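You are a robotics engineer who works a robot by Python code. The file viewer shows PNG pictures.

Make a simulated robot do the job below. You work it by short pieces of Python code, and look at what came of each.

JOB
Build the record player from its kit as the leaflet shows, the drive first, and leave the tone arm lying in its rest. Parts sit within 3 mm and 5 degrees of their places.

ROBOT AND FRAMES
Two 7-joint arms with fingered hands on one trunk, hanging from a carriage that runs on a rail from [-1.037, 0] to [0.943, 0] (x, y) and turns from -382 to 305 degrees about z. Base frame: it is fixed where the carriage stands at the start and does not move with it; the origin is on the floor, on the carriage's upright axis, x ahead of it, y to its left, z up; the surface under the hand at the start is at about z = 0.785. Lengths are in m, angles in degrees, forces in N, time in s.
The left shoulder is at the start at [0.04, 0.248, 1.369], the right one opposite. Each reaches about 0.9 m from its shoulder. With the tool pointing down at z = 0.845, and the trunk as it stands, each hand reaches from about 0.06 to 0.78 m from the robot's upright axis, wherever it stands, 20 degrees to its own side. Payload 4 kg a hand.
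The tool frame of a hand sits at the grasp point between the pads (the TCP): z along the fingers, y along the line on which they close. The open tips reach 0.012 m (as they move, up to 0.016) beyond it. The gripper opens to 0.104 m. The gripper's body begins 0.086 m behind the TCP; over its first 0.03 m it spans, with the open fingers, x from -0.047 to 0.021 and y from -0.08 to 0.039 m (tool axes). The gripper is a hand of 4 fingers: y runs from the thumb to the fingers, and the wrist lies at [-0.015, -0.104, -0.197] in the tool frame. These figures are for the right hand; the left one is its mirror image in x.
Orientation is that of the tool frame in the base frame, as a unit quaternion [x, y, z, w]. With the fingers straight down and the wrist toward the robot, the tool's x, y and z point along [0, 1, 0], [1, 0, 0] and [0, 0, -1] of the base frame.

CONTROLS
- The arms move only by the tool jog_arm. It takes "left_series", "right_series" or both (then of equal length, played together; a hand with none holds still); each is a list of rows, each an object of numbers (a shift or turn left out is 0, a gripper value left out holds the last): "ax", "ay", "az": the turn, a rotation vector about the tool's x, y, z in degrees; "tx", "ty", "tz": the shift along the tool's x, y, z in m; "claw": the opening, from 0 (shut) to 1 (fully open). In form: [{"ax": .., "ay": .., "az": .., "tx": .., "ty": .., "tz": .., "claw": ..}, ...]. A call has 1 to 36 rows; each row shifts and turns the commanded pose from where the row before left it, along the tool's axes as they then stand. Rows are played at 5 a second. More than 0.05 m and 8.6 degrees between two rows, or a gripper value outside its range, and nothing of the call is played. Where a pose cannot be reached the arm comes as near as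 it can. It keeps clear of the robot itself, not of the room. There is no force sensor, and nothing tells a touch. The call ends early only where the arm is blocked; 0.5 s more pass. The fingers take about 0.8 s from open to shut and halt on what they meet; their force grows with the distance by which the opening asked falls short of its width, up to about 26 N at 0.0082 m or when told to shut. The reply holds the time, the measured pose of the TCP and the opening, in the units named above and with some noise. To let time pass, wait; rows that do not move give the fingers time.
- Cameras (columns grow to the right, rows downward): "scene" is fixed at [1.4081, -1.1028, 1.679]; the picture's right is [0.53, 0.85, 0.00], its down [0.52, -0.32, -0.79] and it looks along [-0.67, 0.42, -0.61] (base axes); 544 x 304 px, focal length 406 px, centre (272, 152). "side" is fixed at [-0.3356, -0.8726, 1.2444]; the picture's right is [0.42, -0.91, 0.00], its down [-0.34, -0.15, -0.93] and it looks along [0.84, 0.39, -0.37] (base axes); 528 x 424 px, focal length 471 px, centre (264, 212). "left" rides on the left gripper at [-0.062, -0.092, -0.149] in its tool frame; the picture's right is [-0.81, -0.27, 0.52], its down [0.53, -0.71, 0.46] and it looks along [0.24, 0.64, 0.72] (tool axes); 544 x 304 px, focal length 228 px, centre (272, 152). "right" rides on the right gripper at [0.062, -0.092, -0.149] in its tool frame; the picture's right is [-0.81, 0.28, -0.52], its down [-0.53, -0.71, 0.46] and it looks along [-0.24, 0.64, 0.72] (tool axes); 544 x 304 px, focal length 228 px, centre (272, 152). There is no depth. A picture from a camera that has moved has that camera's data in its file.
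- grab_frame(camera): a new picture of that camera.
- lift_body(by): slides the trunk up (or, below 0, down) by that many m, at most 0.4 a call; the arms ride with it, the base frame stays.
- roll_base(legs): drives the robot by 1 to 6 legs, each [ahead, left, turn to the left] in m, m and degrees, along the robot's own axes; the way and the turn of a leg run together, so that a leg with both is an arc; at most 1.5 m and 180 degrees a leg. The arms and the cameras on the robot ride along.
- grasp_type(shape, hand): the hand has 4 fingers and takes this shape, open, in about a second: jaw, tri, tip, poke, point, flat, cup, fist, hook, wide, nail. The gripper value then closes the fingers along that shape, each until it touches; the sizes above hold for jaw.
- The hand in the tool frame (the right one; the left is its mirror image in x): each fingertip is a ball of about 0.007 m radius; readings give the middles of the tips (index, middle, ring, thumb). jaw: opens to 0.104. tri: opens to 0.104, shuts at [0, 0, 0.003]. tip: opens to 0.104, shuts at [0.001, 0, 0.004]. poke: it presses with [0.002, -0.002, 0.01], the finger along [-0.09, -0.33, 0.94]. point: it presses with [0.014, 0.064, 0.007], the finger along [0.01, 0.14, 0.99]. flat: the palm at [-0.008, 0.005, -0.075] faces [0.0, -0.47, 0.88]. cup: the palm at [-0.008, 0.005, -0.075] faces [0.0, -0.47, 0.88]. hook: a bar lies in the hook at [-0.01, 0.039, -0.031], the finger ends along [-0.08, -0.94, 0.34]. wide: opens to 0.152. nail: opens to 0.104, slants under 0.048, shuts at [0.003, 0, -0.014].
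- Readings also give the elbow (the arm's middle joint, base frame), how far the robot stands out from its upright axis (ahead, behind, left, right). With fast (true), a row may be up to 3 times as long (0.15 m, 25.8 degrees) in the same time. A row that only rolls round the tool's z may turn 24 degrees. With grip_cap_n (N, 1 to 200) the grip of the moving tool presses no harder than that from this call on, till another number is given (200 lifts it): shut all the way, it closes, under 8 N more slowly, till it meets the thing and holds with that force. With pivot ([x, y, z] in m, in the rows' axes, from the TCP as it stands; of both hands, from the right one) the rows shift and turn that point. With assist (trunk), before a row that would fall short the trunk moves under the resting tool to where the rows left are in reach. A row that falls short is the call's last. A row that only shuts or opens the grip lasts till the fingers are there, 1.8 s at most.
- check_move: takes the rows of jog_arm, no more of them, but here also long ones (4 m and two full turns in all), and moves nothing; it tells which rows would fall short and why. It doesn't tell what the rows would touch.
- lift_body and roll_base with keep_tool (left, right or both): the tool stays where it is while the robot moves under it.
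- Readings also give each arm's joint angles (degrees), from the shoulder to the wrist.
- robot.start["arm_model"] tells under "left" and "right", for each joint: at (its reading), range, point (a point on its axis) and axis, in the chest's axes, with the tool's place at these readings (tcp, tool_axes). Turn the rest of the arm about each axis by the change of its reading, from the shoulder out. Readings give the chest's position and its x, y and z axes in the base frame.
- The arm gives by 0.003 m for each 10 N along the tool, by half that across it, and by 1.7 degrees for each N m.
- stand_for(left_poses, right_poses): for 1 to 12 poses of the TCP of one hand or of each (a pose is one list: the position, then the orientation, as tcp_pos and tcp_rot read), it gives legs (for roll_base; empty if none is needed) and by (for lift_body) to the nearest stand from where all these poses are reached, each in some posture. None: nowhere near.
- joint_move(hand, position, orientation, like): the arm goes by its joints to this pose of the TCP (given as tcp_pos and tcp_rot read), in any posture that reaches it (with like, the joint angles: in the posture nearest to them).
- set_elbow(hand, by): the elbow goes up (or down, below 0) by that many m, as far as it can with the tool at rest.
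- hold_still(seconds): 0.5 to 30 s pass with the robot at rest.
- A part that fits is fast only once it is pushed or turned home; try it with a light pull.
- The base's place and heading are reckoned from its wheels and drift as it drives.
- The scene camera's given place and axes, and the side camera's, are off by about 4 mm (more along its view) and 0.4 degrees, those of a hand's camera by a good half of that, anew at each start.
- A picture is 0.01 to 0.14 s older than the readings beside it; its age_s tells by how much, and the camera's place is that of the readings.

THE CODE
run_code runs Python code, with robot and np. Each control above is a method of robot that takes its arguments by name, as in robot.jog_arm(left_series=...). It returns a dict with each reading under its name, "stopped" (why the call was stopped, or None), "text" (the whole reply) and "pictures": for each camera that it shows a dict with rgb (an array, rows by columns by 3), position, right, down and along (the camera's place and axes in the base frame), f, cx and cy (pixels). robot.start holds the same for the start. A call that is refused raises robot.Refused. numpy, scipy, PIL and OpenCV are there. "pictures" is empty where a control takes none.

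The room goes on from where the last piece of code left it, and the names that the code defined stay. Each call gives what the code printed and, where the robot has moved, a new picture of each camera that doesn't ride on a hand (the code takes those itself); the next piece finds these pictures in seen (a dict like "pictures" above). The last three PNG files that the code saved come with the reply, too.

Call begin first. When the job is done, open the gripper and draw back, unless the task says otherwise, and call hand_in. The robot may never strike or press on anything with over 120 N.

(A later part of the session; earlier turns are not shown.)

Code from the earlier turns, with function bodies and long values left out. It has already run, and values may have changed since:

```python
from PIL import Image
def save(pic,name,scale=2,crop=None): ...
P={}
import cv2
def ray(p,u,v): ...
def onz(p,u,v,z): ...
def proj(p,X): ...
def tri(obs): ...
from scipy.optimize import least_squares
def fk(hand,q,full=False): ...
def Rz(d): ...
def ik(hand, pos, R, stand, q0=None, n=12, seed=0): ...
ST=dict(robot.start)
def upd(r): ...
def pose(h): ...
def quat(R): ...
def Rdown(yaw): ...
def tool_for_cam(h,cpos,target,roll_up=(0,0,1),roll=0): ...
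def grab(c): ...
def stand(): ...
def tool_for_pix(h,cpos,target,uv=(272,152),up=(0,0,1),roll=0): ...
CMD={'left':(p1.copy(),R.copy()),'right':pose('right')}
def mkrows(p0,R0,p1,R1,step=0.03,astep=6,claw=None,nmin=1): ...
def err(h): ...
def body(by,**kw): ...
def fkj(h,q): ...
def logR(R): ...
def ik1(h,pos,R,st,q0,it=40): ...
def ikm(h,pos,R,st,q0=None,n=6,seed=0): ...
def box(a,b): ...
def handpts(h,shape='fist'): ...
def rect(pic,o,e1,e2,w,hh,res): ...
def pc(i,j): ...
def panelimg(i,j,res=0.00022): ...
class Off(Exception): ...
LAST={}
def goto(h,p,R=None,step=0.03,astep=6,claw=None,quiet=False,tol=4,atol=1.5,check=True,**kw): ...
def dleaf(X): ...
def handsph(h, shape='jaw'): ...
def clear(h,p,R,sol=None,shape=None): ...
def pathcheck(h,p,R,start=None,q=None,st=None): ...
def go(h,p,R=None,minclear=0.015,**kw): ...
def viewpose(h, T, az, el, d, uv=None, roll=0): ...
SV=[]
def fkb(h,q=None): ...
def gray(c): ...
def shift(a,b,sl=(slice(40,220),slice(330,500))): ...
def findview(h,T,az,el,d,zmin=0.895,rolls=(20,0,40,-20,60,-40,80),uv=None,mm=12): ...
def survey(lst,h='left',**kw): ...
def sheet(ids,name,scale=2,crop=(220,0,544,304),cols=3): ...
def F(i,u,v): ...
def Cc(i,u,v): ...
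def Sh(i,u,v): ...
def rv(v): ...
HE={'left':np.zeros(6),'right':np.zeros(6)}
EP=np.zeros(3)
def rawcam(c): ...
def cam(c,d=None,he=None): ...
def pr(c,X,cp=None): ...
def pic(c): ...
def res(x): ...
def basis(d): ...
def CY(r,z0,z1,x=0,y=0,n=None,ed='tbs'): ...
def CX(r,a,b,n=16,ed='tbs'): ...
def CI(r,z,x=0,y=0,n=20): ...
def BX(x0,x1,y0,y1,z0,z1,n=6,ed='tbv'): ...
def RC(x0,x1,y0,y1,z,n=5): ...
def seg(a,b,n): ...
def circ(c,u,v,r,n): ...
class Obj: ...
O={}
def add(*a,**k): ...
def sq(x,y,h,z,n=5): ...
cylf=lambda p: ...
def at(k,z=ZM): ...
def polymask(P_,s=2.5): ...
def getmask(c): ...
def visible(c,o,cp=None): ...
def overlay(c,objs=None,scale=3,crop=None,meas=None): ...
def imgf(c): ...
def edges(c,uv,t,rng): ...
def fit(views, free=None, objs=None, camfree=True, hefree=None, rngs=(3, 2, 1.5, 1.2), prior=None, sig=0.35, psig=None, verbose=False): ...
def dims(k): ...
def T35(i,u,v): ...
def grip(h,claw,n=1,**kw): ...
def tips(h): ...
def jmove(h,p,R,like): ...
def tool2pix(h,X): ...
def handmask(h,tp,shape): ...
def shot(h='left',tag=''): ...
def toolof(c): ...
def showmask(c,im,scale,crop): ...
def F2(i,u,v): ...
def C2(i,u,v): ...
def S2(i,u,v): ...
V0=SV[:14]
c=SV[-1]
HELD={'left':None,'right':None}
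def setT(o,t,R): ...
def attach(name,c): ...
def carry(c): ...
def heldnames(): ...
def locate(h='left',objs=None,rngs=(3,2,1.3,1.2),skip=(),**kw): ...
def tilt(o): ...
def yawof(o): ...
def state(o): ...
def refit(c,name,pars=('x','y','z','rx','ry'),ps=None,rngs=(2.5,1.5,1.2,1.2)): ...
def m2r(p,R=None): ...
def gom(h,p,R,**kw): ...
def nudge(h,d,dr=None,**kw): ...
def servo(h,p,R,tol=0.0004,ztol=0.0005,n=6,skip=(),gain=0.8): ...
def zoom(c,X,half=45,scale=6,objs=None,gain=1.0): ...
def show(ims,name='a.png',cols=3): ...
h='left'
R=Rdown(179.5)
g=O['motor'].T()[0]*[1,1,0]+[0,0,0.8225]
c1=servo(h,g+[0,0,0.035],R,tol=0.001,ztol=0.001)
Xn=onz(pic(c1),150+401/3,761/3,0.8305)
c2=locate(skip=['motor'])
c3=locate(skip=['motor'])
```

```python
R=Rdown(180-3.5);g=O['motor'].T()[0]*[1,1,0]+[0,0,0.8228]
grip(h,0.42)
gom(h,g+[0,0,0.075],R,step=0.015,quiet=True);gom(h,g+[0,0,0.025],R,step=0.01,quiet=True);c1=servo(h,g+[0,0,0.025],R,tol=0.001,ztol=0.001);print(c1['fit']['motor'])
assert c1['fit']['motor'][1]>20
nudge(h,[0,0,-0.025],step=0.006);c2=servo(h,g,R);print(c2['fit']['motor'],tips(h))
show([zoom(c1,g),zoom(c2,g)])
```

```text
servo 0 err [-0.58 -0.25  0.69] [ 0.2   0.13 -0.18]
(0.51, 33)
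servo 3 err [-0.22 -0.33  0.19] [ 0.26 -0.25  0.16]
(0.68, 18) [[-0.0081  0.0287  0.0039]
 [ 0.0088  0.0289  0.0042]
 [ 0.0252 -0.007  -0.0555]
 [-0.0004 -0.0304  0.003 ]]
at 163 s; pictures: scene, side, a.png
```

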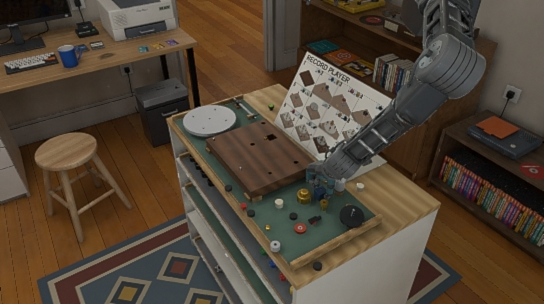

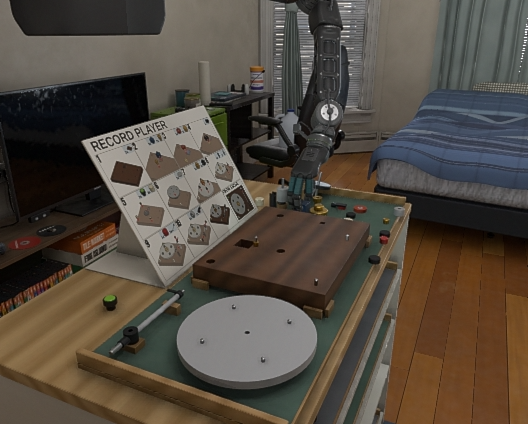

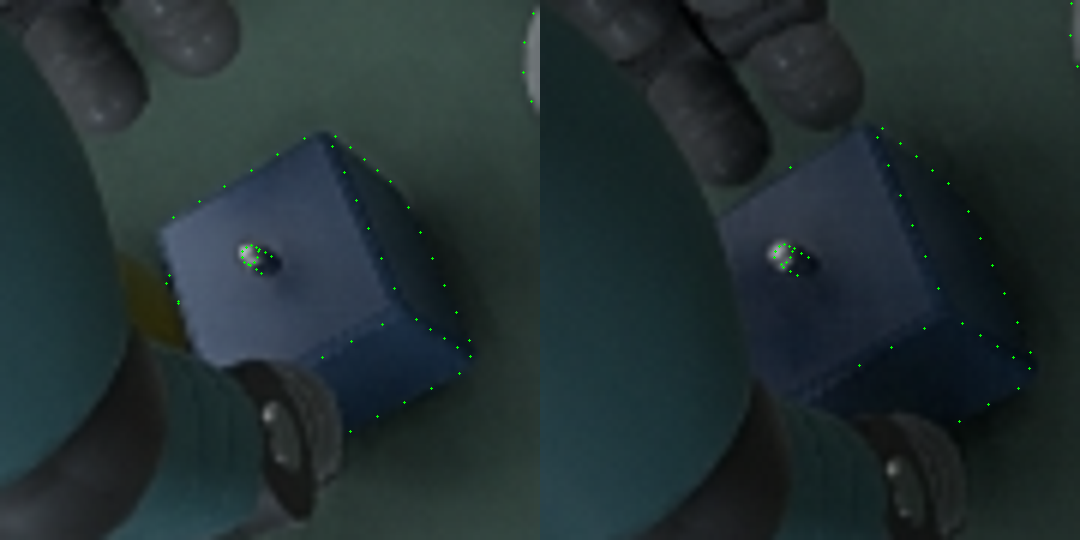

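```python
del O['motor']
add('motor',lambda p:[BX(-p.a,p.a,-p.a,p.a,p.b0,p.h-p.b,ed='tbv',n=7),CY(p.r,p.h,p.h2,n=12,ed='ts')],(0.6797,-0.4742,0.795),yaw=-0.5,a=0.016,h=0.030,b=0.0008,b0=0.001,r=0.0017,h2=0.037)
fit(V0,{'motor':['x','y','rz','a','b','b0','r','h2','h']},objs=['motor'],camfree=False,rngs=(2,1.5,1.2),verbose=True,psig={'h':0.0005})
im0=[zoom(SV[k],[0.68,-0.474,0.815],30,6) for k in(1,4,6,13)]
O['motor'].p.update(x=0.7146,y=-0.496,rz=np.radians(-3.5))
print(refit([c1,c2,c3],'motor',('x','y','rz')),state('motor'))
grip(h,0,grip_cap_n=12);print(ST['left_width'],tips(h))
c4=locate(skip=['motor']);print(refit(c4,'motor',('x','y','rz')),state('motor'),toolof(c4)[0]);attach('motor',c4);a=zoom(c4,g,30,6,gain=1.5);a0=zoom(c4,g,30,6,[],gain=1.5)
nudge(h,[0,0,0.012],step=0.004);c5=locate();b=zoom(c5,O['motor'].T()[0]+[0,0,0.028],30,6,gain=1.5);print(state('motor'))
show(im0+[a0,a,b,zoom(c5,O['motor'].T()[0]+[0,0,0.028],30,6,[],gain=1.5)],cols=4)
```

```text
motor (0.35, 402) x=679.7(0.1) y=-474.3(0.0) rz=-0.5(0.2) a=15.7(0.0) b=0.7(0.5) b0=1.2(0.2) r=1.4(0.1) h2=35.8(0.1) h=30.0(0.5)
(0.47, 98) motor pos [ 714.7 -495.9  795. ] tilt [0. 0.] yaw -3.4
0.0279 [[-0.0089  0.0194  0.0034]
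 [ 0.0077  0.0201  0.0032]
 [ 0.0251 -0.0065 -0.0613]
 [ 0.0007 -0.0221  0.0028]]
(0.53, 18) motor pos [ 714.7 -496.5  795. ] tilt [0. 0.] yaw -3.2 [ 0.7147 -0.496   0.8227]
motor pos [ 715.3 -496.4  807. ] tilt [ 0. -0.] yaw -3.2
at 166 s; pictures: scene, side, a.png
```

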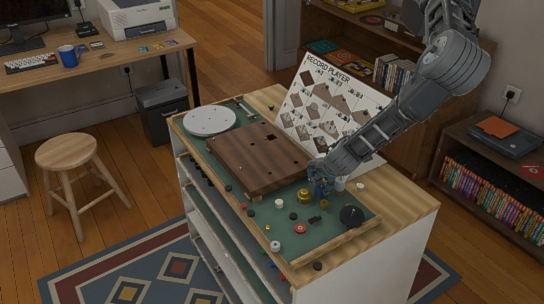

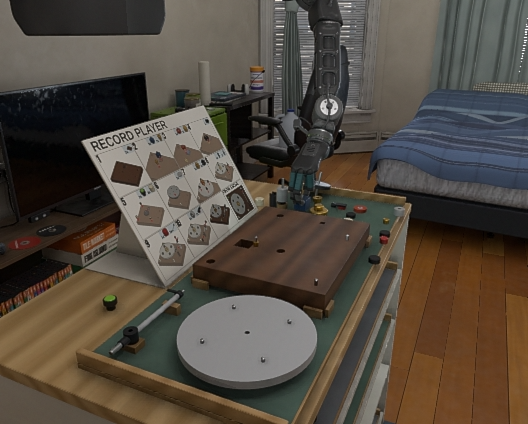

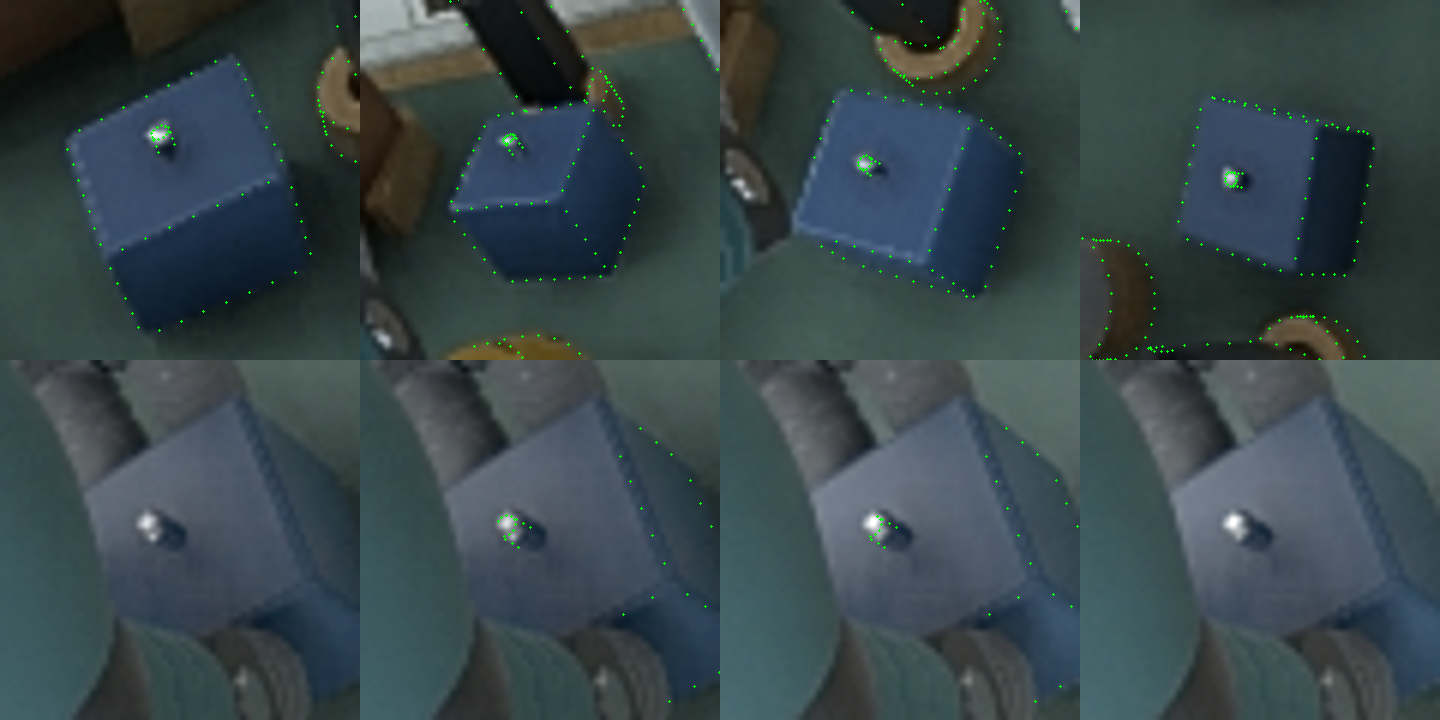

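```python
def PL(kx,ky,z=0):
    o=O['plinth'];t,R=o.T();return t+R@[o.p[kx],o.p[ky],z]
def toolfor(h,t,Ro):
    n,th,Rh=HELD[h];R=Ro@Rh.T;return np.array(t)-R@th,R
nudge(h,[0,0,0.085],step=0.015)
tm=PL('mx','my');p,R=toolfor(h,tm+[0,0,0.05],np.eye(3))
print(pathcheck(h,p,R));gom(h,p,R,step=0.02);print(ST['left_joint angles'],ST['left_elbow'])
p,R=toolfor(h,tm+[0,0,0.008],np.eye(3));gom(h,p,R,step=0.008)
c=servo(h,p,R,tol=0.0006);print(c['fit'],state('motor'));a=zoom(c,tm+[0,0,0.015],45,6,gain=1.3)
print(refit(c,'motor',('x','y','rz')),state('motor'),tm)
show([a,zoom(c,tm+[0,0,0.015],45,6,[],gain=1.3)])
```

```text
(0.076, 0.902, 10.4, array([   5.,   28.,  -18.,  105., -134.,   67.,  151.]))
left at [ 0.4149 -0.4855  0.9157] err mm/deg [ 1.1  0.6 -1. ] [-0.1 -0.  -0.4] w 0.0268
[31.9, 54.2, -59.5, 104.4, -120.5, 42.0, 172.3] [0.8552, -0.4494, 1.197]
left at [ 0.4149 -0.4878  0.8738] err mm/deg [ 1.1 -1.7 -0.9] [-0.   0.1 -0.4] w 0.0261
servo 6 err [-0.18 -0.72  0.32] [-0.08  0.07 -0.31]
{'plinth': (0.31, 48)} motor pos [ 414.1 -485.8  846.7] tilt [-0.1 -0.1] yaw 0.3
(0.51, 12) motor pos [ 413.  -485.8  846.7] tilt [-0.1 -0.1] yaw 0.3 [ 0.4138 -0.4865  0.839 ]
at 176 s; pictures: scene, side, a.png
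```

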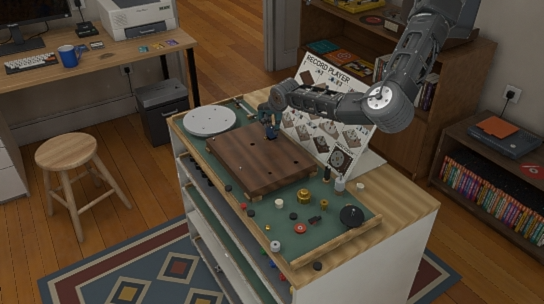

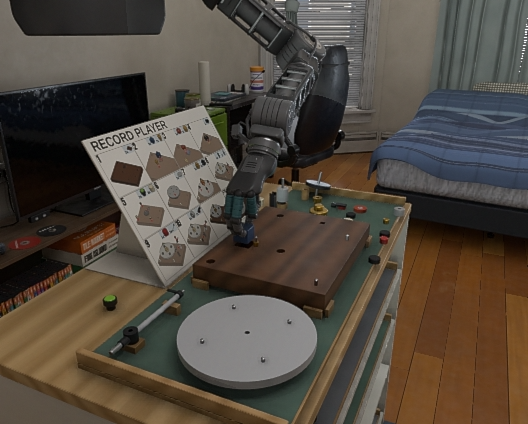

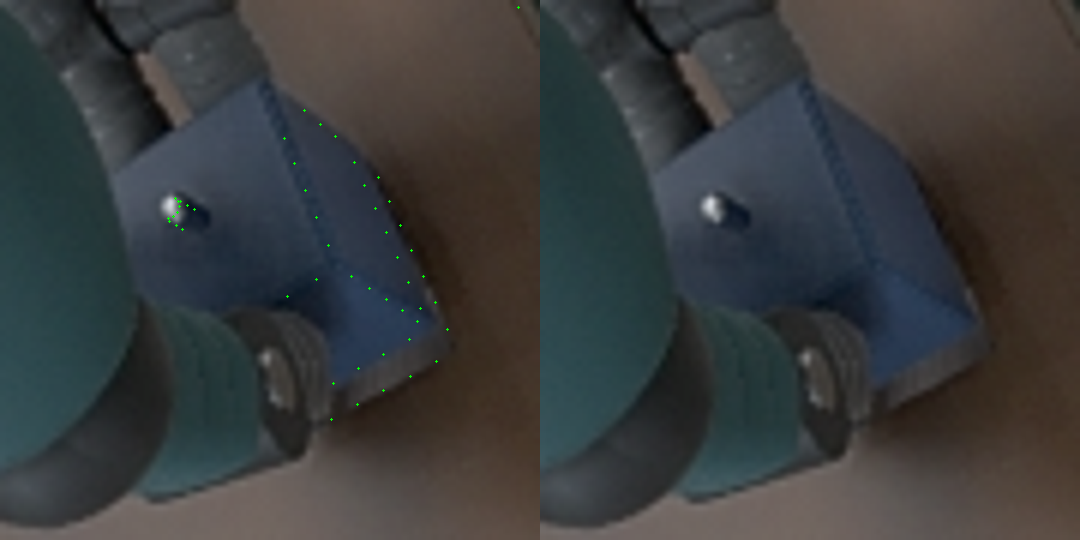

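```python
def fixedshot(name,n=3):
    cs=[grab(name) for _ in range(n)];c=dict(cs[0]);c['rgb']=np.mean([np.asarray(x['rgb'],float) for x in cs],0).round().astype(np.uint8);c['h']=name;c['ep']=np.zeros(3);c['d']=FD.get(name,np.zeros(6)).copy();rawcam(c);return c
FD={}
sv=dict(P['side']);sv['h']='side';rawcam(sv);sv['prior']=np.array([.005]*3+[.008]*3)
hm=dict(O['motor'].p);O['motor'].on=False
print(fit([sv],objs=['plinth','rim','weight','idler','cw','padB','padC','cap','knobB','post','sub','rest','pulley'],rngs=(4,3,2,1.5,1.2)),sv['d'][:3]*1000,np.degrees(sv['d'][3:]))
FD['side']=sv['d'].copy();O['motor'].on=True
print(tips(h),ST['left_width'])
c=locate();s1=fixedshot('side')
a=[zoom(c,tm+[0,0,0.015],45,5,gain=1.3),zoom(s1,tm+[0,0,0.02],25,9,gain=1.5)]
print(refit([c,s1],'motor',('x','y','z','rx','ry','rz'),{'z':0.002,'rx':0.1,'ry':0.1},rngs=(4,3,2,1.5,1.2)),state('motor'),tm)
show(a+[zoom(s1,tm+[0,0,0.02],25,9,[],gain=1.5),zoom(c,tm+[0,0,0.015],45,5,['motor'],gain=1.3),zoom(s1,tm+[0,0,0.02],25,9,['motor'],gain=1.5)])
```

```text
{'plinth': (0.29, 260), 'rim': (0.21, 84), 'weight': (0.46, 78), 'idler': (0.31, 73), 'cw': (0.27, 55), 'padB': (0.26, 41), 'padC': (0.31, 46), 'cap': (0.34, 47), 'knobB': (0.38, 43), 'post': (0.41, 50), 'sub': (0.42, 112), 'rest': (0.4, 41), 'pulley': (0.47, 48)} [ 4.7774  2.8361 -0.5735] [-0.1015  0.2264 -0.012 ]
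[[-0.0089  0.0194  0.0034]
 [ 0.0088  0.0199  0.0043]
 [ 0.0256 -0.0036 -0.0651]
 [ 0.0003 -0.0223  0.0029]] 0.0268
(0.51, 60) motor pos [ 415.5 -484.   847.7] tilt [-2.6 -2.2] yaw 0.7 [ 0.4138 -0.4865  0.839 ]
at 176 s; pictures: a.png
```

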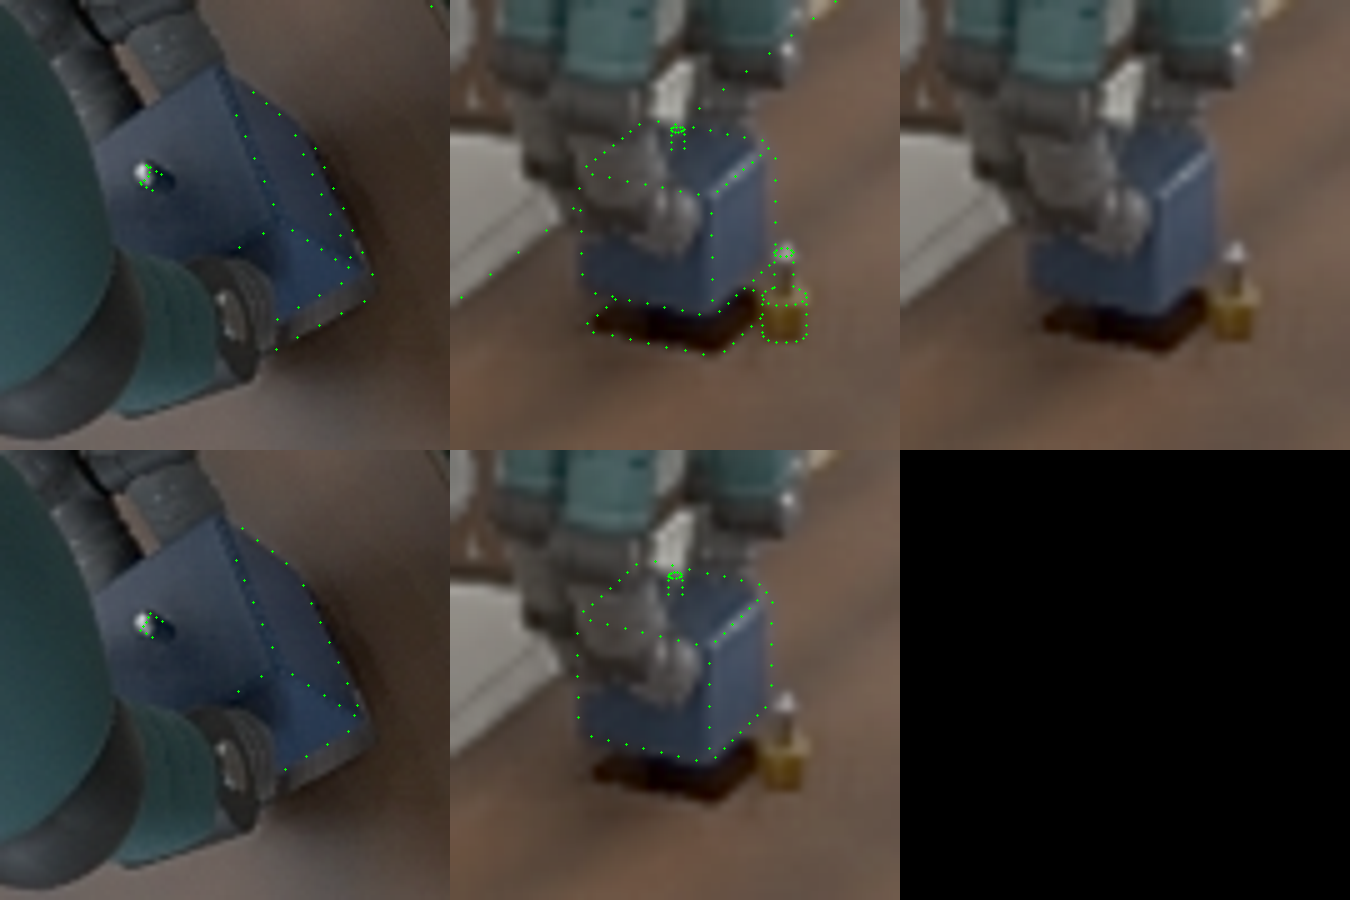

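```python
def raw(c,box=(250,160,330,240),s=6,gain=1.5,grid=True):
    a=(255*(np.asarray(c['rgb'])/255.)**(1/gain)).astype(np.uint8)
    im=np.array(Image.fromarray(a).crop(box).resize(((box[2]-box[0])*s,(box[3]-box[1])*s),Image.BICUBIC))
    if grid:
        for x in range(-(-box[0]//10)*10,box[2],10):
            for y in range(-(-box[1]//10)*10,box[3],10): cv2.drawMarker(im,((x-box[0])*s,(y-box[1])*s),(255,255,0),cv2.MARKER_CROSS,5,1)
    return im
show([raw(c4),raw(c5),raw(c)])
save(overlay(c,scale=2.5,crop=(150,0,544,304)),'b.png',1);print(c['d'][:3]*1000,np.degrees(c['d'][3:]),c['cov']*1000)
```

```text
[ 0.2599 -0.1796 -0.9156] [ 0.0049 -0.0373 -0.0314] [0.2547 0.2363 0.2835 0.9843 1.0311 0.8948]
at 176 s; pictures: a.png, b.png
```

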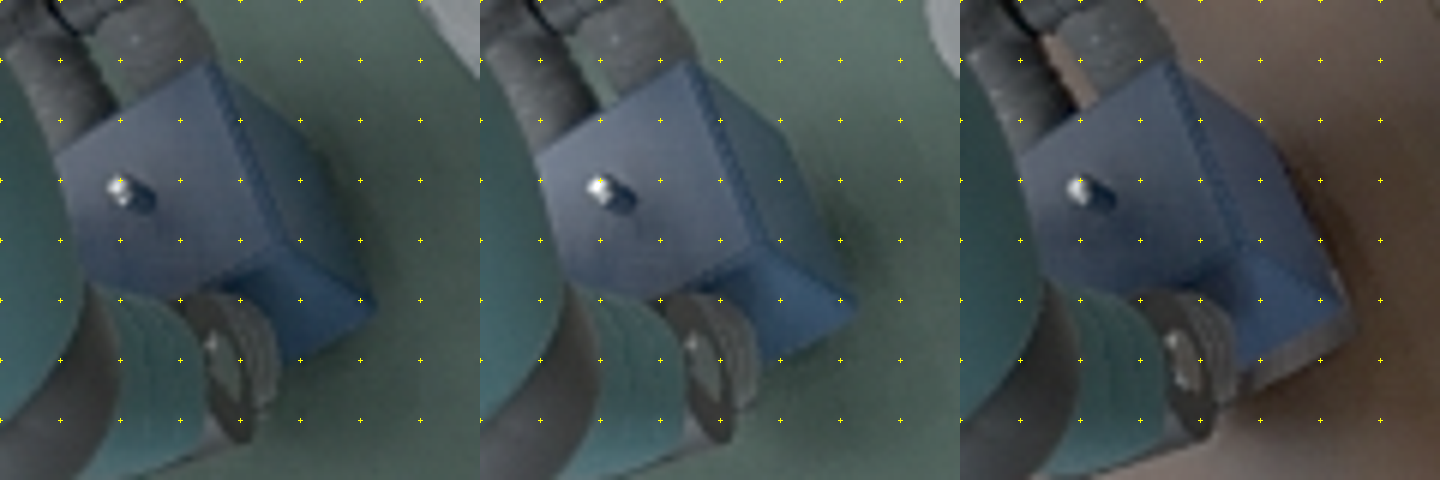

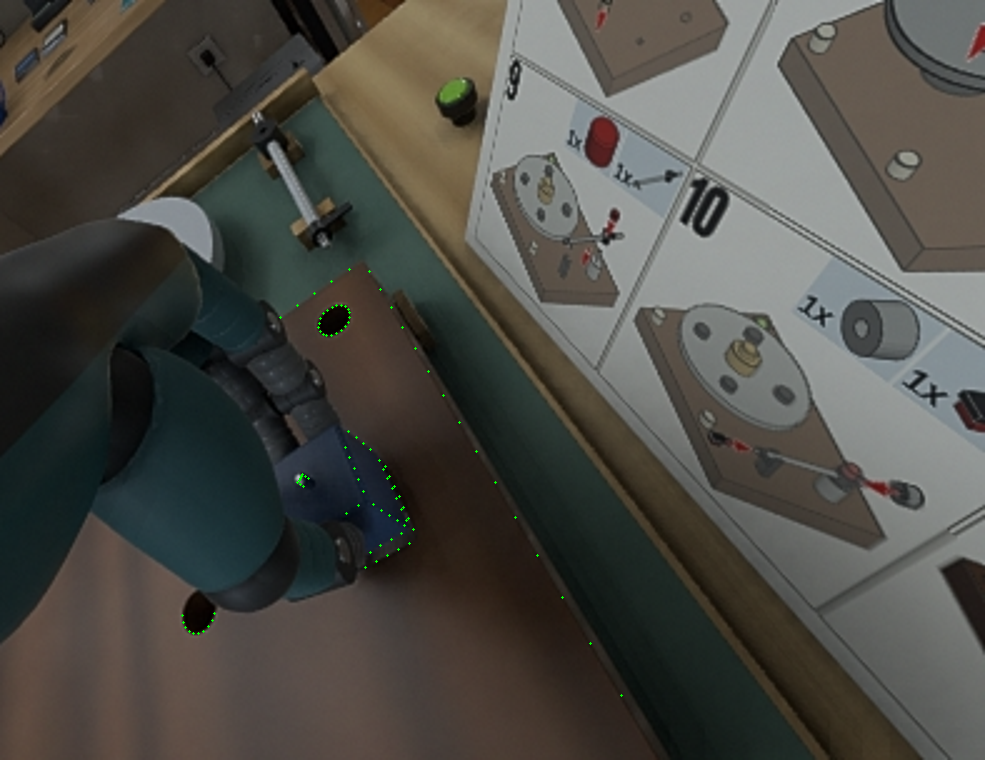

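```python
def fingers_obj(c):
    h=c['h'];tp=c['tips'];shape=c['shape'];sx=1 if h=='left' else -1;L=[]
    for i in range(3):
        t=tp[i]
        if t[2]<-0.03: L.append(CX(0.016,t+[0,-0.008,0],t+[0,0.045,0.005],ed=''));continue
        k=np.array([t[0],0.028+0.25*t[1],-0.06]);d=(t-k)/np.linalg.norm(t-k);L.append(CX(0.0092,k,t+d*0.0075,ed=''))
    t=tp[3];j=t+([0,-0.006,-0.02] if shape!='nail' else [0,-0.02,-0.012]);k=np.array([0.002*sx,-0.022+0.45*t[1],-0.058]);d=(t-j)/np.linalg.norm(t-j)
    L+=[CX(0.0092,j-d*0.008,t+d*0.0075,ed=''),CX(0.014,k,j,ed=''),CX(0.045,(0.012*sx,0,-0.06),(0.015*sx,-0.104,-0.197),ed='')]
    o=Obj('hand_'+h,lambda p:L,(0,0,0));setT(o,*toolof(c));o.use=False;o.hand=h;O[o.name]=o
_vis0=visible
def visible(c,o,cp=None):
    cp=cp or cam(c);X,T=o.samples(cp[0]);uv=pr(c,X,cp);H,W=c['rgb'].shape[:2]
    ok=((X-cp[0])@cp[1][:,2]>0.03)&(uv[:,0]>4)&(uv[:,0]<W-4)&(uv[:,1]>4)&(uv[:,1]<H-4)
    m=getmask(c)
    if m is not None: ok&=~m[np.clip(uv[:,1].astype(int),0,H-1),np.clip(uv[:,0].astype(int),0,W-1)]
    for o2 in O.values():
        if not ok.any(): break
        if o2.on and getattr(o2,'hand',0)!=c.get('h') and not (hasattr(o2,'hand') and c.get('old')): ok[ok]&=~o2.hits(cp[0],X[ok],0.00015 if o2 is o else 0.0003)
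    t=pr(c,X+T*1e-4,cp)-uv;t/=np.linalg.norm(t,axis=1)[:,None]+1e-12
    return ok,uv,t
def overlay(c,objs=None,scale=3,crop=None,meas=None):
    H,W=c['rgb'].shape[:2];crop=[int(x) for x in (crop or (0,0,W,H))]
    im=np.array(Image.fromarray(np.asarray(c['rgb'])).crop(crop).resize((int((crop[2]-crop[0])*scale),int((crop[3]-crop[1])*scale)),Image.BICUBIC))
    for k in (objs if objs is not None else [k for k in O if O[k].on and not hasattr(O[k],'hand')]):
        ok,uv,t=visible(c,O[k]);col=(255,60,255) if k in heldnames() else (0,255,0)
        for u in (uv[ok]-crop[:2])*scale-0.5: cv2.circle(im,(int(round(u[0])),int(round(u[1]))),1,col,-1)
    return im
fingers_obj(c)
a_=0.0157
PP=np.array([[-a_,a_,0.028],[a_,a_,0.028],[a_,a_,0.001],[-a_,a_,0.001],[0,0,0.0355],[0,0,0.0285]])
UV=np.array([[284.9,170.5],[297.6,201.3],[314.3,211.7],[301.3,182.2],[269.8,191.6],[273.8,193.2]])
def r_(x): return np.r_[(pr(c,PP@rv(x[3:]).T+x[:3])-UV).ravel()/0.4,(x[2]-0.8467)/0.001]
s=least_squares(r_,np.r_[tm+[0,0,0.008],0,0,0],x_scale=1e-3);print(s.x[:3]*1000,np.degrees(s.x[3:]),s.fun*0.4)
setT(O['motor'],s.x[:3],rv(s.x[3:]));O['motor'].p.update(h=0.0285,b=0.0005,b0=0.0007,r=0.0019)
show([zoom(c,tm+[0,0,0.015],45,5,['motor'],gain=1.3),zoom(s1,tm+[0,0,0.02],25,9,['motor'],gain=1.5)])
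```

```text
[ 415.3873 -484.3033  846.1361] [ 2.7145 -3.5699  0.37  ] [ 0.125  -0.9672 -0.252  -0.2518 -0.1938  0.317  -0.2069 -0.0969 -0.3218 -0.2953  0.8192  1.2502 -0.2256]
at 176 s; pictures: a.png
```

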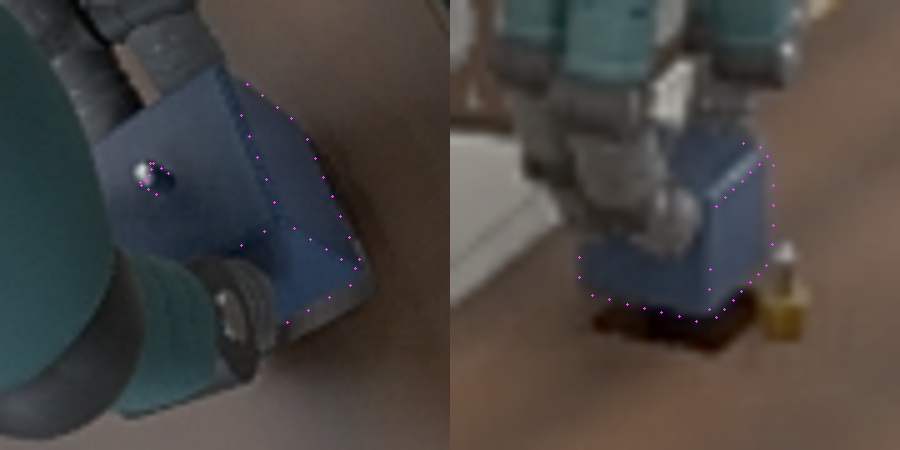

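```python
def handdist(pl,Rl,pr_,Rr,shl='jaw',shr='fist'):
    a=handsph('left',shl);b=handsph('right',shr);A=a[:,:3]@Rl.T+pl;B=b[:,:3]@Rr.T+pr_
    return float((np.linalg.norm(A[:,None]-B[None],axis=2)-a[:,3][:,None]-b[:,3][None]).min())
def obsposes(T,st,pl,Rl,q0=None,azs=(160,175,190,205,220),els=(15,25),ds=(0.19,0.23,0.27),rolls=(-90,-60,-30,0,30,60),zmin=0.868,n=1,h='right',uv=(130,140),mm=10,hd=0.035):
    out=[]
    for az in azs:
      for el in els:
        for d in ds:
          got=False
          for roll in rolls:
            p,R=viewpose(h,T,az,el,d,uv=uv,roll=roll);cl=clear(h,p,R,None,'fist')
            if cl[0]<0.03 or cl[1]<zmin or (handdist(pl,Rl,p,R) if h=='right' else handdist(p,R,pl,Rl,'fist','jaw'))<hd: continue
            for o in ikm(h,p,R,st,q0,n=n):
                if o[0]>mm and clear(h,p,R,o,'fist')[0]>0.03 and o[2][2]>0.95: out.append((az,el,d,roll,o[0],o[1],p,R));got=True;break
          if got: break
    return out
for st in[(0.52,-105,1.30),(0.45,-95,1.30),(0.45,-105,1.28)]:
    print(st)
    for T,yaw in[((0.414,-0.487,0.85),180),((0.414,-0.563,0.86),250),((0.85,-0.49,0.83),225),((0.74,-0.70,0.805),270),((0.68,-0.55,0.82),250),((0.322,-0.665,0.85),240),((0.577,-0.49,0.86),250)]:
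        o=[x for x in ikm('left',T,Rdown(yaw),st,[45,40,-80,85,10,-40,60],n=4) if clear('left',np.array(T),Rdown(yaw),x,'jaw')[0]>0.03]
        print('  L',T,yaw,[(x[0],x[1].astype(int).tolist()) for x in o[:2]])
    for x in obsposes((0.414,-0.487,0.85),st,np.array([0.414,-0.487,0.865]),Rdown(180),q0=[45,40,-80,85,10,40,60],n=2,els=(20,))[:30]: print('  R',x[:5],x[5].astype(int).tolist())
```

```text
(0.52, -105, 1.3)
  L (0.414, -0.487, 0.85) 180 [(55.1, [50, 32, -75, 89, 73, -47, -28]), (6.8, [95, 18, -140, 89, -31, 8, 122])]
  L (0.414, -0.563, 0.86) 250 [(48.4, [50, 25, -76, 89, 21, -66, 65]), (47.1, [45, 24, -70, 89, 18, -67, 61])]
  L (0.85, -0.49, 0.83) 225 [(39.3, [26, 90, -72, 105, 104, -11, -36]), (39.3, [-21, 28, 24, 105, -120, 68, 132])]
  L (0.74, -0.7, 0.805) 270 [(69.5, [41, 50, -62, 74, 32, -44, 55]), (69.5, [49, 52, -76, 74, 35, -41, 61])]
  L (0.68, -0.55, 0.82) 250 [(37.3, [30, 63, -65, 107, 24, -44, 58]), (37.3, [36, 64, -72, 107, 23, -43, 61])]
  L (0.322, -0.665, 0.85) 240 [(24.7, [61, 2, -80, 43, 40, -44, 39]), (24.0, [59, 1, -73, 43, 35, -46, 36])]
  L (0.577, -0.49, 0.86) 250 [(25.8, [31, 54, -66, 118, 16, -63, 65]), (25.8, [29, 53, -63, 118, 16, -64, 63])]
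  R (160, 20, 0.27, -60, 64.5) [45, 41, -69, 76, -18, 45, 40]
  R (160, 20, 0.27, -30, 61.8) [47, 39, -73, 68, -15, 41, 65]
  R (175, 20, 0.27, -60, 47.7) [60, 28, -86, 51, -9, 67, 36]
  R (175, 20, 0.27, -30, 33.7) [55, 20, -74, 36, -23, 67, 66]
(0.45, -95, 1.3)
  L (0.414, -0.487, 0.85) 180 [(51.9, [50, 29, -75, 86, 79, -51, -40]), (32.2, [74, 28, -108, 86, -78, 32, 140])]
  L (0.414, -0.563, 0.86) 250 [(46.5, [50, 24, -76, 88, 24, -61, 56])]
  L (0.85, -0.49, 0.83) 225 [(52.3, [26, 78, -60, 92, 112, -27, -53]), (49.6, [49, 80, -87, 92, -60, 24, 122])]
  L (0.74, -0.7, 0.805) 270 [(58.7, [48, 40, -65, 61, 41, -39, 37]), (58.7, [54, 41, -78, 61, 45, -35, 43])]
  L (0.68, -0.55, 0.82) 250 [(45.3, [36, 58, -67, 99, 35, -39, 40]), (45.3, [43, 59, -76, 99, 35, -37, 44])]
  L (0.322, -0.665, 0.85) 240 [(20.6, [61, -2, -80, 41, 45, -41, 29]), (20.1, [59, -3, -74, 41, 41, -43, 27])]
  L (0.577, -0.49, 0.86) 250 [(29.8, [35, 53, -68, 114, 23, -56, 54]), (29.8, [31, 52, -63, 114, 22, -57, 51])]
  R (160, 20, 0.27, -60, 53.0) [37, 51, -66, 91, -9, 32, 32]
  R (160, 20, 0.27, -30, 60.0) [39, 49, -71, 84, -4, 27, 55]
  R (175, 20, 0.27, -60, 61.8) [46, 40, -69, 72, -20, 53, 41]
  R (175, 20, 0.27, -30, 59.8) [48, 37, -73, 62, -18, 49, 66]
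  R (190, 20, 0.23, -30, 21.8) [56, 11, -74, 24, -25, 74, 63]
(0.45, -105, 1.28)
  L (0.414, -0.487, 0.85) 180 [(45.7, [49, 44, -74, 98, 78, -47, -31]), (20.5, [70, 45, -101, 98, -91, 33, 152])]
  L (0.414, -0.563, 0.86) 250 [(43.6, [45, 37, -69, 100, 22, -67, 60]), (43.6, [45, 37, -69, 100, 22, -67, 60])]
  L (0.85, -0.49, 0.83) 225 [(44.3, [35, 95, -81, 100, -36, 17, 104]), (41.8, [-24, 35, 31, 100, -110, 69, 127])]
  L (0.74, -0.7, 0.805) 270 [(67.9, [41, 58, -63, 76, 41, -39, 49]), (67.9, [48, 60, -75, 76, 42, -37, 54])]
  L (0.68, -0.55, 0.82) 250 [(35.1, [30, 74, -65, 109, 30, -36, 55]), (35.1, [28, 74, -63, 109, 30, -36, 54])]
  L (0.322, -0.665, 0.85) 240 [(40.3, [60, 17, -78, 63, 39, -49, 42]), (39.1, [56, 16, -70, 63, 35, -51, 37])]
  L (0.577, -0.49, 0.86) 250 [(20.1, [18, 65, -51, 124, 21, -58, 59]), (20.0, [30, 68, -65, 124, 21, -56, 65])]
  R (160, 20, 0.27, -60, 59.9) [46, 39, -71, 84, -19, 35, 42]
  R (160, 20, 0.27, -30, 60.3) [49, 37, -77, 77, -15, 30, 66]
  R (175, 20, 0.27, -60, 50.3) [62, 27, -89, 61, -6, 56, 37]
  R (175, 20, 0.27, -30, 45.5) [61, 23, -89, 51, -9, 53, 64]
at 176 s; pictures: none, as the robot has not moved
```

```python
nudge(h,[0,0,0.03],step=0.01)
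gom(h,[0.50,-0.55,0.90],Rdown(180),step=0.02)
c=locate();t=O['motor'].T()[0];print(state('motor'))
nudge(h,[0,0,0.8395-t[2]],step=0.005);c=locate();print(state('motor'))
grip(h,0.45);HELD[h]=None
nudge(h,[0,0,0.05],step=0.012);O['motor'].p.update(z=0.839);setT(O['motor'],O['motor'].T()[0],Rz(0))
c=locate(skip=['motor']);print(refit(c,'motor',('x','y','rz'),{'x':.004,'y':.004,'rz':.1},rngs=(4,3,2,1.2)),state('motor'))
save(zoom(c,O['motor'].T()[0]+[0,0,0.015],45,6,gain=1.3),'a.png',1)
```

```text
left at [ 0.5014 -0.5483  0.899 ] err mm/deg [ 1.4  1.7 -1. ] [ 0.2  0.2 -0.2] w 0.0268
motor pos [ 502.2 -549.9  870. ] tilt [-0.2 -0.4] yaw 0.3
motor pos [ 502.4 -551.4  839.6] tilt [-0.2 -0.5] yaw 0.2
(0.5, 52) motor pos [ 503.  -550.4  839. ] tilt [0. 0.] yaw 0.4
at 183 s; pictures: scene, side, a.png
```

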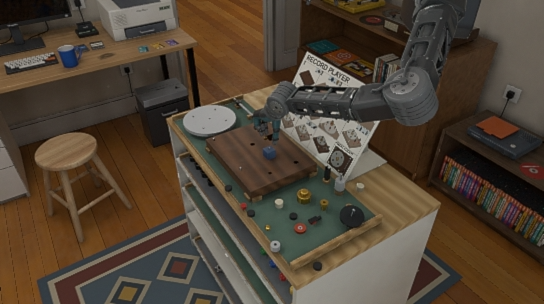

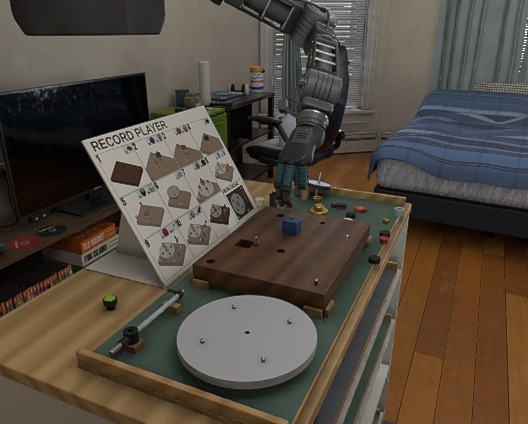

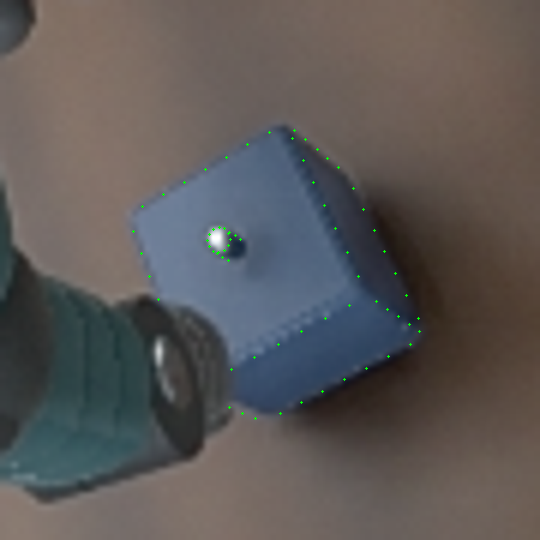

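```python
def drive(x,head):
    st=stand();th=np.radians(st[1]);dx=x-st[0]
    legs=[]
    if abs(dx)>0.003: legs.append([float(dx*np.cos(th)),float(-dx*np.sin(th)),0])
    if abs(head-st[1])>0.5: legs.append([0,0,float(head-st[1])])
    r=upd(robot.roll_base(legs=legs))
    for k in CMD: CMD[k]=pose(k)
    print('stand',stand())
nudge(h,[0,-0.04,0.05]);body(0.2)
drive(0.45,-100)
upd(robot.grasp_type(shape='fist',hand='right'))
jmove('left',[0.52,-0.56,1.22],Rdown(190),[50,35,-75,90,75,-50,-30])
pR,RR=viewpose('right',(0.414,-0.50,0.85),172,20,0.28,uv=(130,140),roll=-45);print(pR,RR)
jmove('right',pR+[0,0,0.31],RR,[46,40,-69,72,-20,53,41])
```

```text
stand (0.4515, np.float64(-100.17160666893501), 1.5659)
ik (48.5, array([ 49.,  48., -59.,  96.,  85., -59., -36.]), array([ 0.8768, -0.309 ,  1.4248]), array([ 0.6255, -0.5566,  1.4172]))
left at [ 0.5187 -0.5602  1.2192] [-1.3 -0.2 -0.8] [-0.2 -0.  -0. ] [47.6, 47.6, -56.7, 95.4, 83.6, -60.5, -36.0] [0.8743, -0.308, 1.4192]
[ 0.2953 -0.5818  0.9269] [[ 0.2934  0.7183  0.6308]
 [ 0.9177 -0.0268 -0.3963]
 [-0.2678  0.6952 -0.6671]]
ik (58.1, array([ 50.,  35., -67.,  69., -26.,  50.,  62.]), array([-0.0006, -0.1876,  1.3957]), array([ 0.0914, -0.5146,  1.2999]))
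right at [ 0.2965 -0.5816  1.2365] [ 1.2  0.2 -0.4] [ 0. -0. -0.] [50.0, 34.8, -67.2, 68.2, -26.3, 49.8, 62.2] [-0.0008, -0.1912, 1.3959]
at 201 s; pictures: scene, side
```

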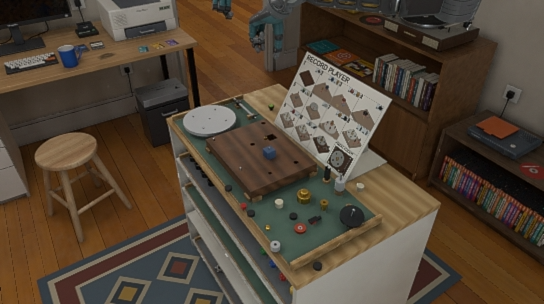

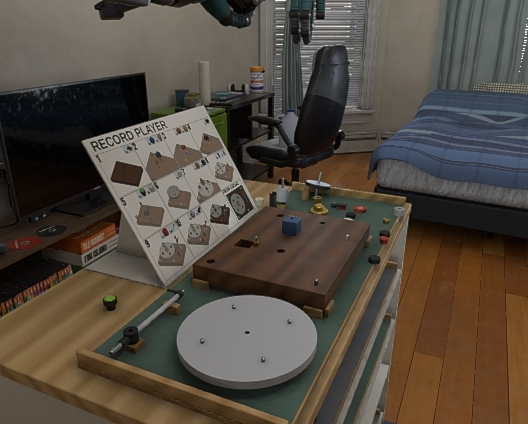

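```python
body(-0.15);sA=grab('side');body(-0.10)
O['hand_left'].on=False
cl=shot('left');cr=shot('right')
save(np.hstack([overlay(cl,scale=2,crop=(200,0,544,304)),overlay(cr,scale=2,crop=(0,0,344,304))]),'a.png',1)
print(stand(),err('left'),err('right'))
```

```text
(0.4508, np.float64(-100.1423980005508), 1.3175) (array([ 0.3, -1. ,  1.1]), array([-0.3, -0. , -0. ])) (array([-0.7,  0.1,  0.1]), array([-0. ,  0.1, -0.1]))
at 205 s; pictures: scene, side, a.png
```

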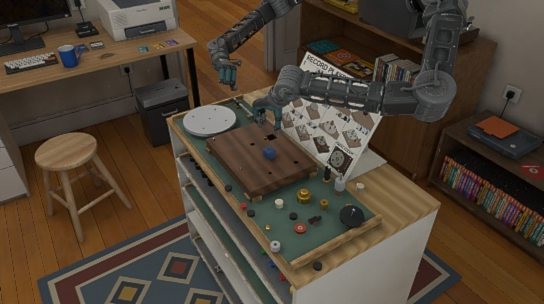

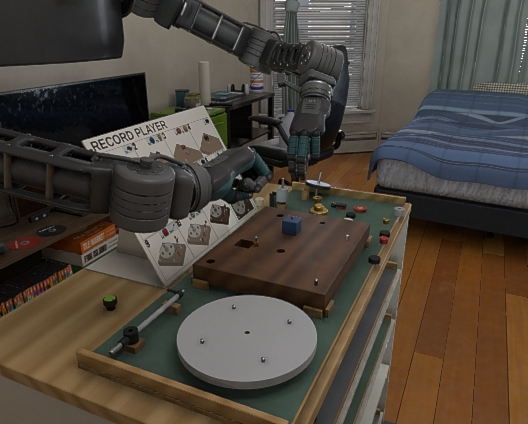

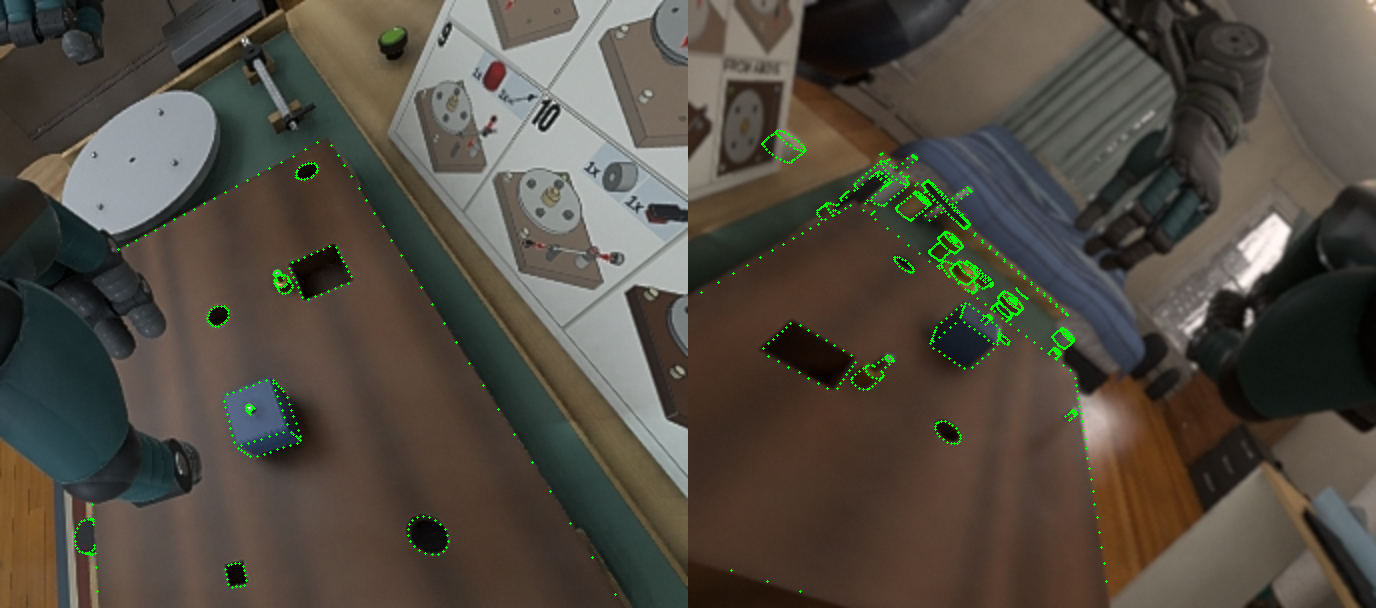

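```python
def reloc(views,objs=None):
    global EP
    for c in views:
        c['prior']=np.array([.004]*3+[.008]*3);fit([c],objs=objs,rngs=(5,3,2,1.3,1.2))
    tru=[cam(c) for c in views]
    def r_(e):
        out=[]
        for c,t in zip(views,tru):
            c['ep']=e;p,R=cam(c,np.zeros(6));out+=list((p-t[0])[:2]/0.0007)+[logR(R@t[1].T)[2]/0.0015]
        return out
    EP=least_squares(r_,EP,x_scale=1e-3).x
    for c,t in zip(views,tru):
        c['ep']=EP.copy();p,R=cam(c,np.zeros(6));c['d']=np.r_[t[0]-p,logR(t[1]@R.T)];del c['prior']
    print('EP mm,deg',EP[:2]*1000,np.degrees(EP[2]),[ (np.round(c['d'][:3]*1000,1).tolist(),np.round(np.degrees(c['d'][3:]),2).tolist()) for c in views])
VL=[cl]
for p_,y_ in[((0.56,-0.58,0.93),215),((0.47,-0.56,0.93),250),((0.68,-0.60,0.93),230)]:
    go('left',p_,Rdown(y_),quiet=True);VL.append(shot('left'))
reloc(VL,[k for k in O if O[k].use and k!='motor'])
VR=[cr]
for T,az,el,d,roll in[((0.42,-0.53,0.85),172,25,0.28,-45),((0.42,-0.55,0.85),165,45,0.28,-20),((0.45,-0.58,0.85),150,55,0.3,-20),((0.42,-0.53,0.85),178,35,0.28,-60)]:
    p_,R_=viewpose('right',T,az,el,d,uv=(130,140),roll=roll);print(clear('right',p_,R_));go('right',p_,R_,quiet=True);VR.append(shot('right'))
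for c in VR: c['ep']=EP.copy()
print(fit(VR,objs=['plinth'],hefree='right',rngs=(5,4,3,2,2)),HE['right'][:3]*1000,np.degrees(HE['right'][3:]))
for c in VR: print(np.round(c['d'][:3]*1000,1),np.round(np.degrees(c['d'][3:]),2))
show([overlay(c,['plinth'],2,(0,0,324,304)) for c in VR[1:]],cols=2)
```

```text
EP mm,deg [0.9691 0.1674] 0.030063217785783265 [([-0.3, -0.6, -0.2], [-0.01, 0.06, 0.01]), ([0.1, 0.0, 0.0], [-0.06, -0.01, -0.02]), ([-1.1, 0.1, -0.3], [-0.13, -0.07, 0.04]), ([1.2, 0.5, -0.2], [-0.07, 0.11, -0.05])]
(0.175, 0.925)
(0.193, 0.941)
(0.209, 0.972)
(0.206, 0.965)
{'plinth': (0.48, 797)} [0.6376 1.2367 0.7203] [-0.0544 -0.1091  0.0546]
[ 0.2 -0.2  0.3] [-0.06  0.09 -0.03]
[ 0.4 -0.3 -0.3] [ 0.05 -0.04  0.04]
[-0.3 -0.7  0.5] [-0.05 -0.01 -0.01]
[0.4 0.3 0. ] [-0.03 -0.03 -0.1 ]
[-0.8 -0.  -0.6] [0.02 0.08 0.05]
at 217 s; pictures: scene, side, a.png
```

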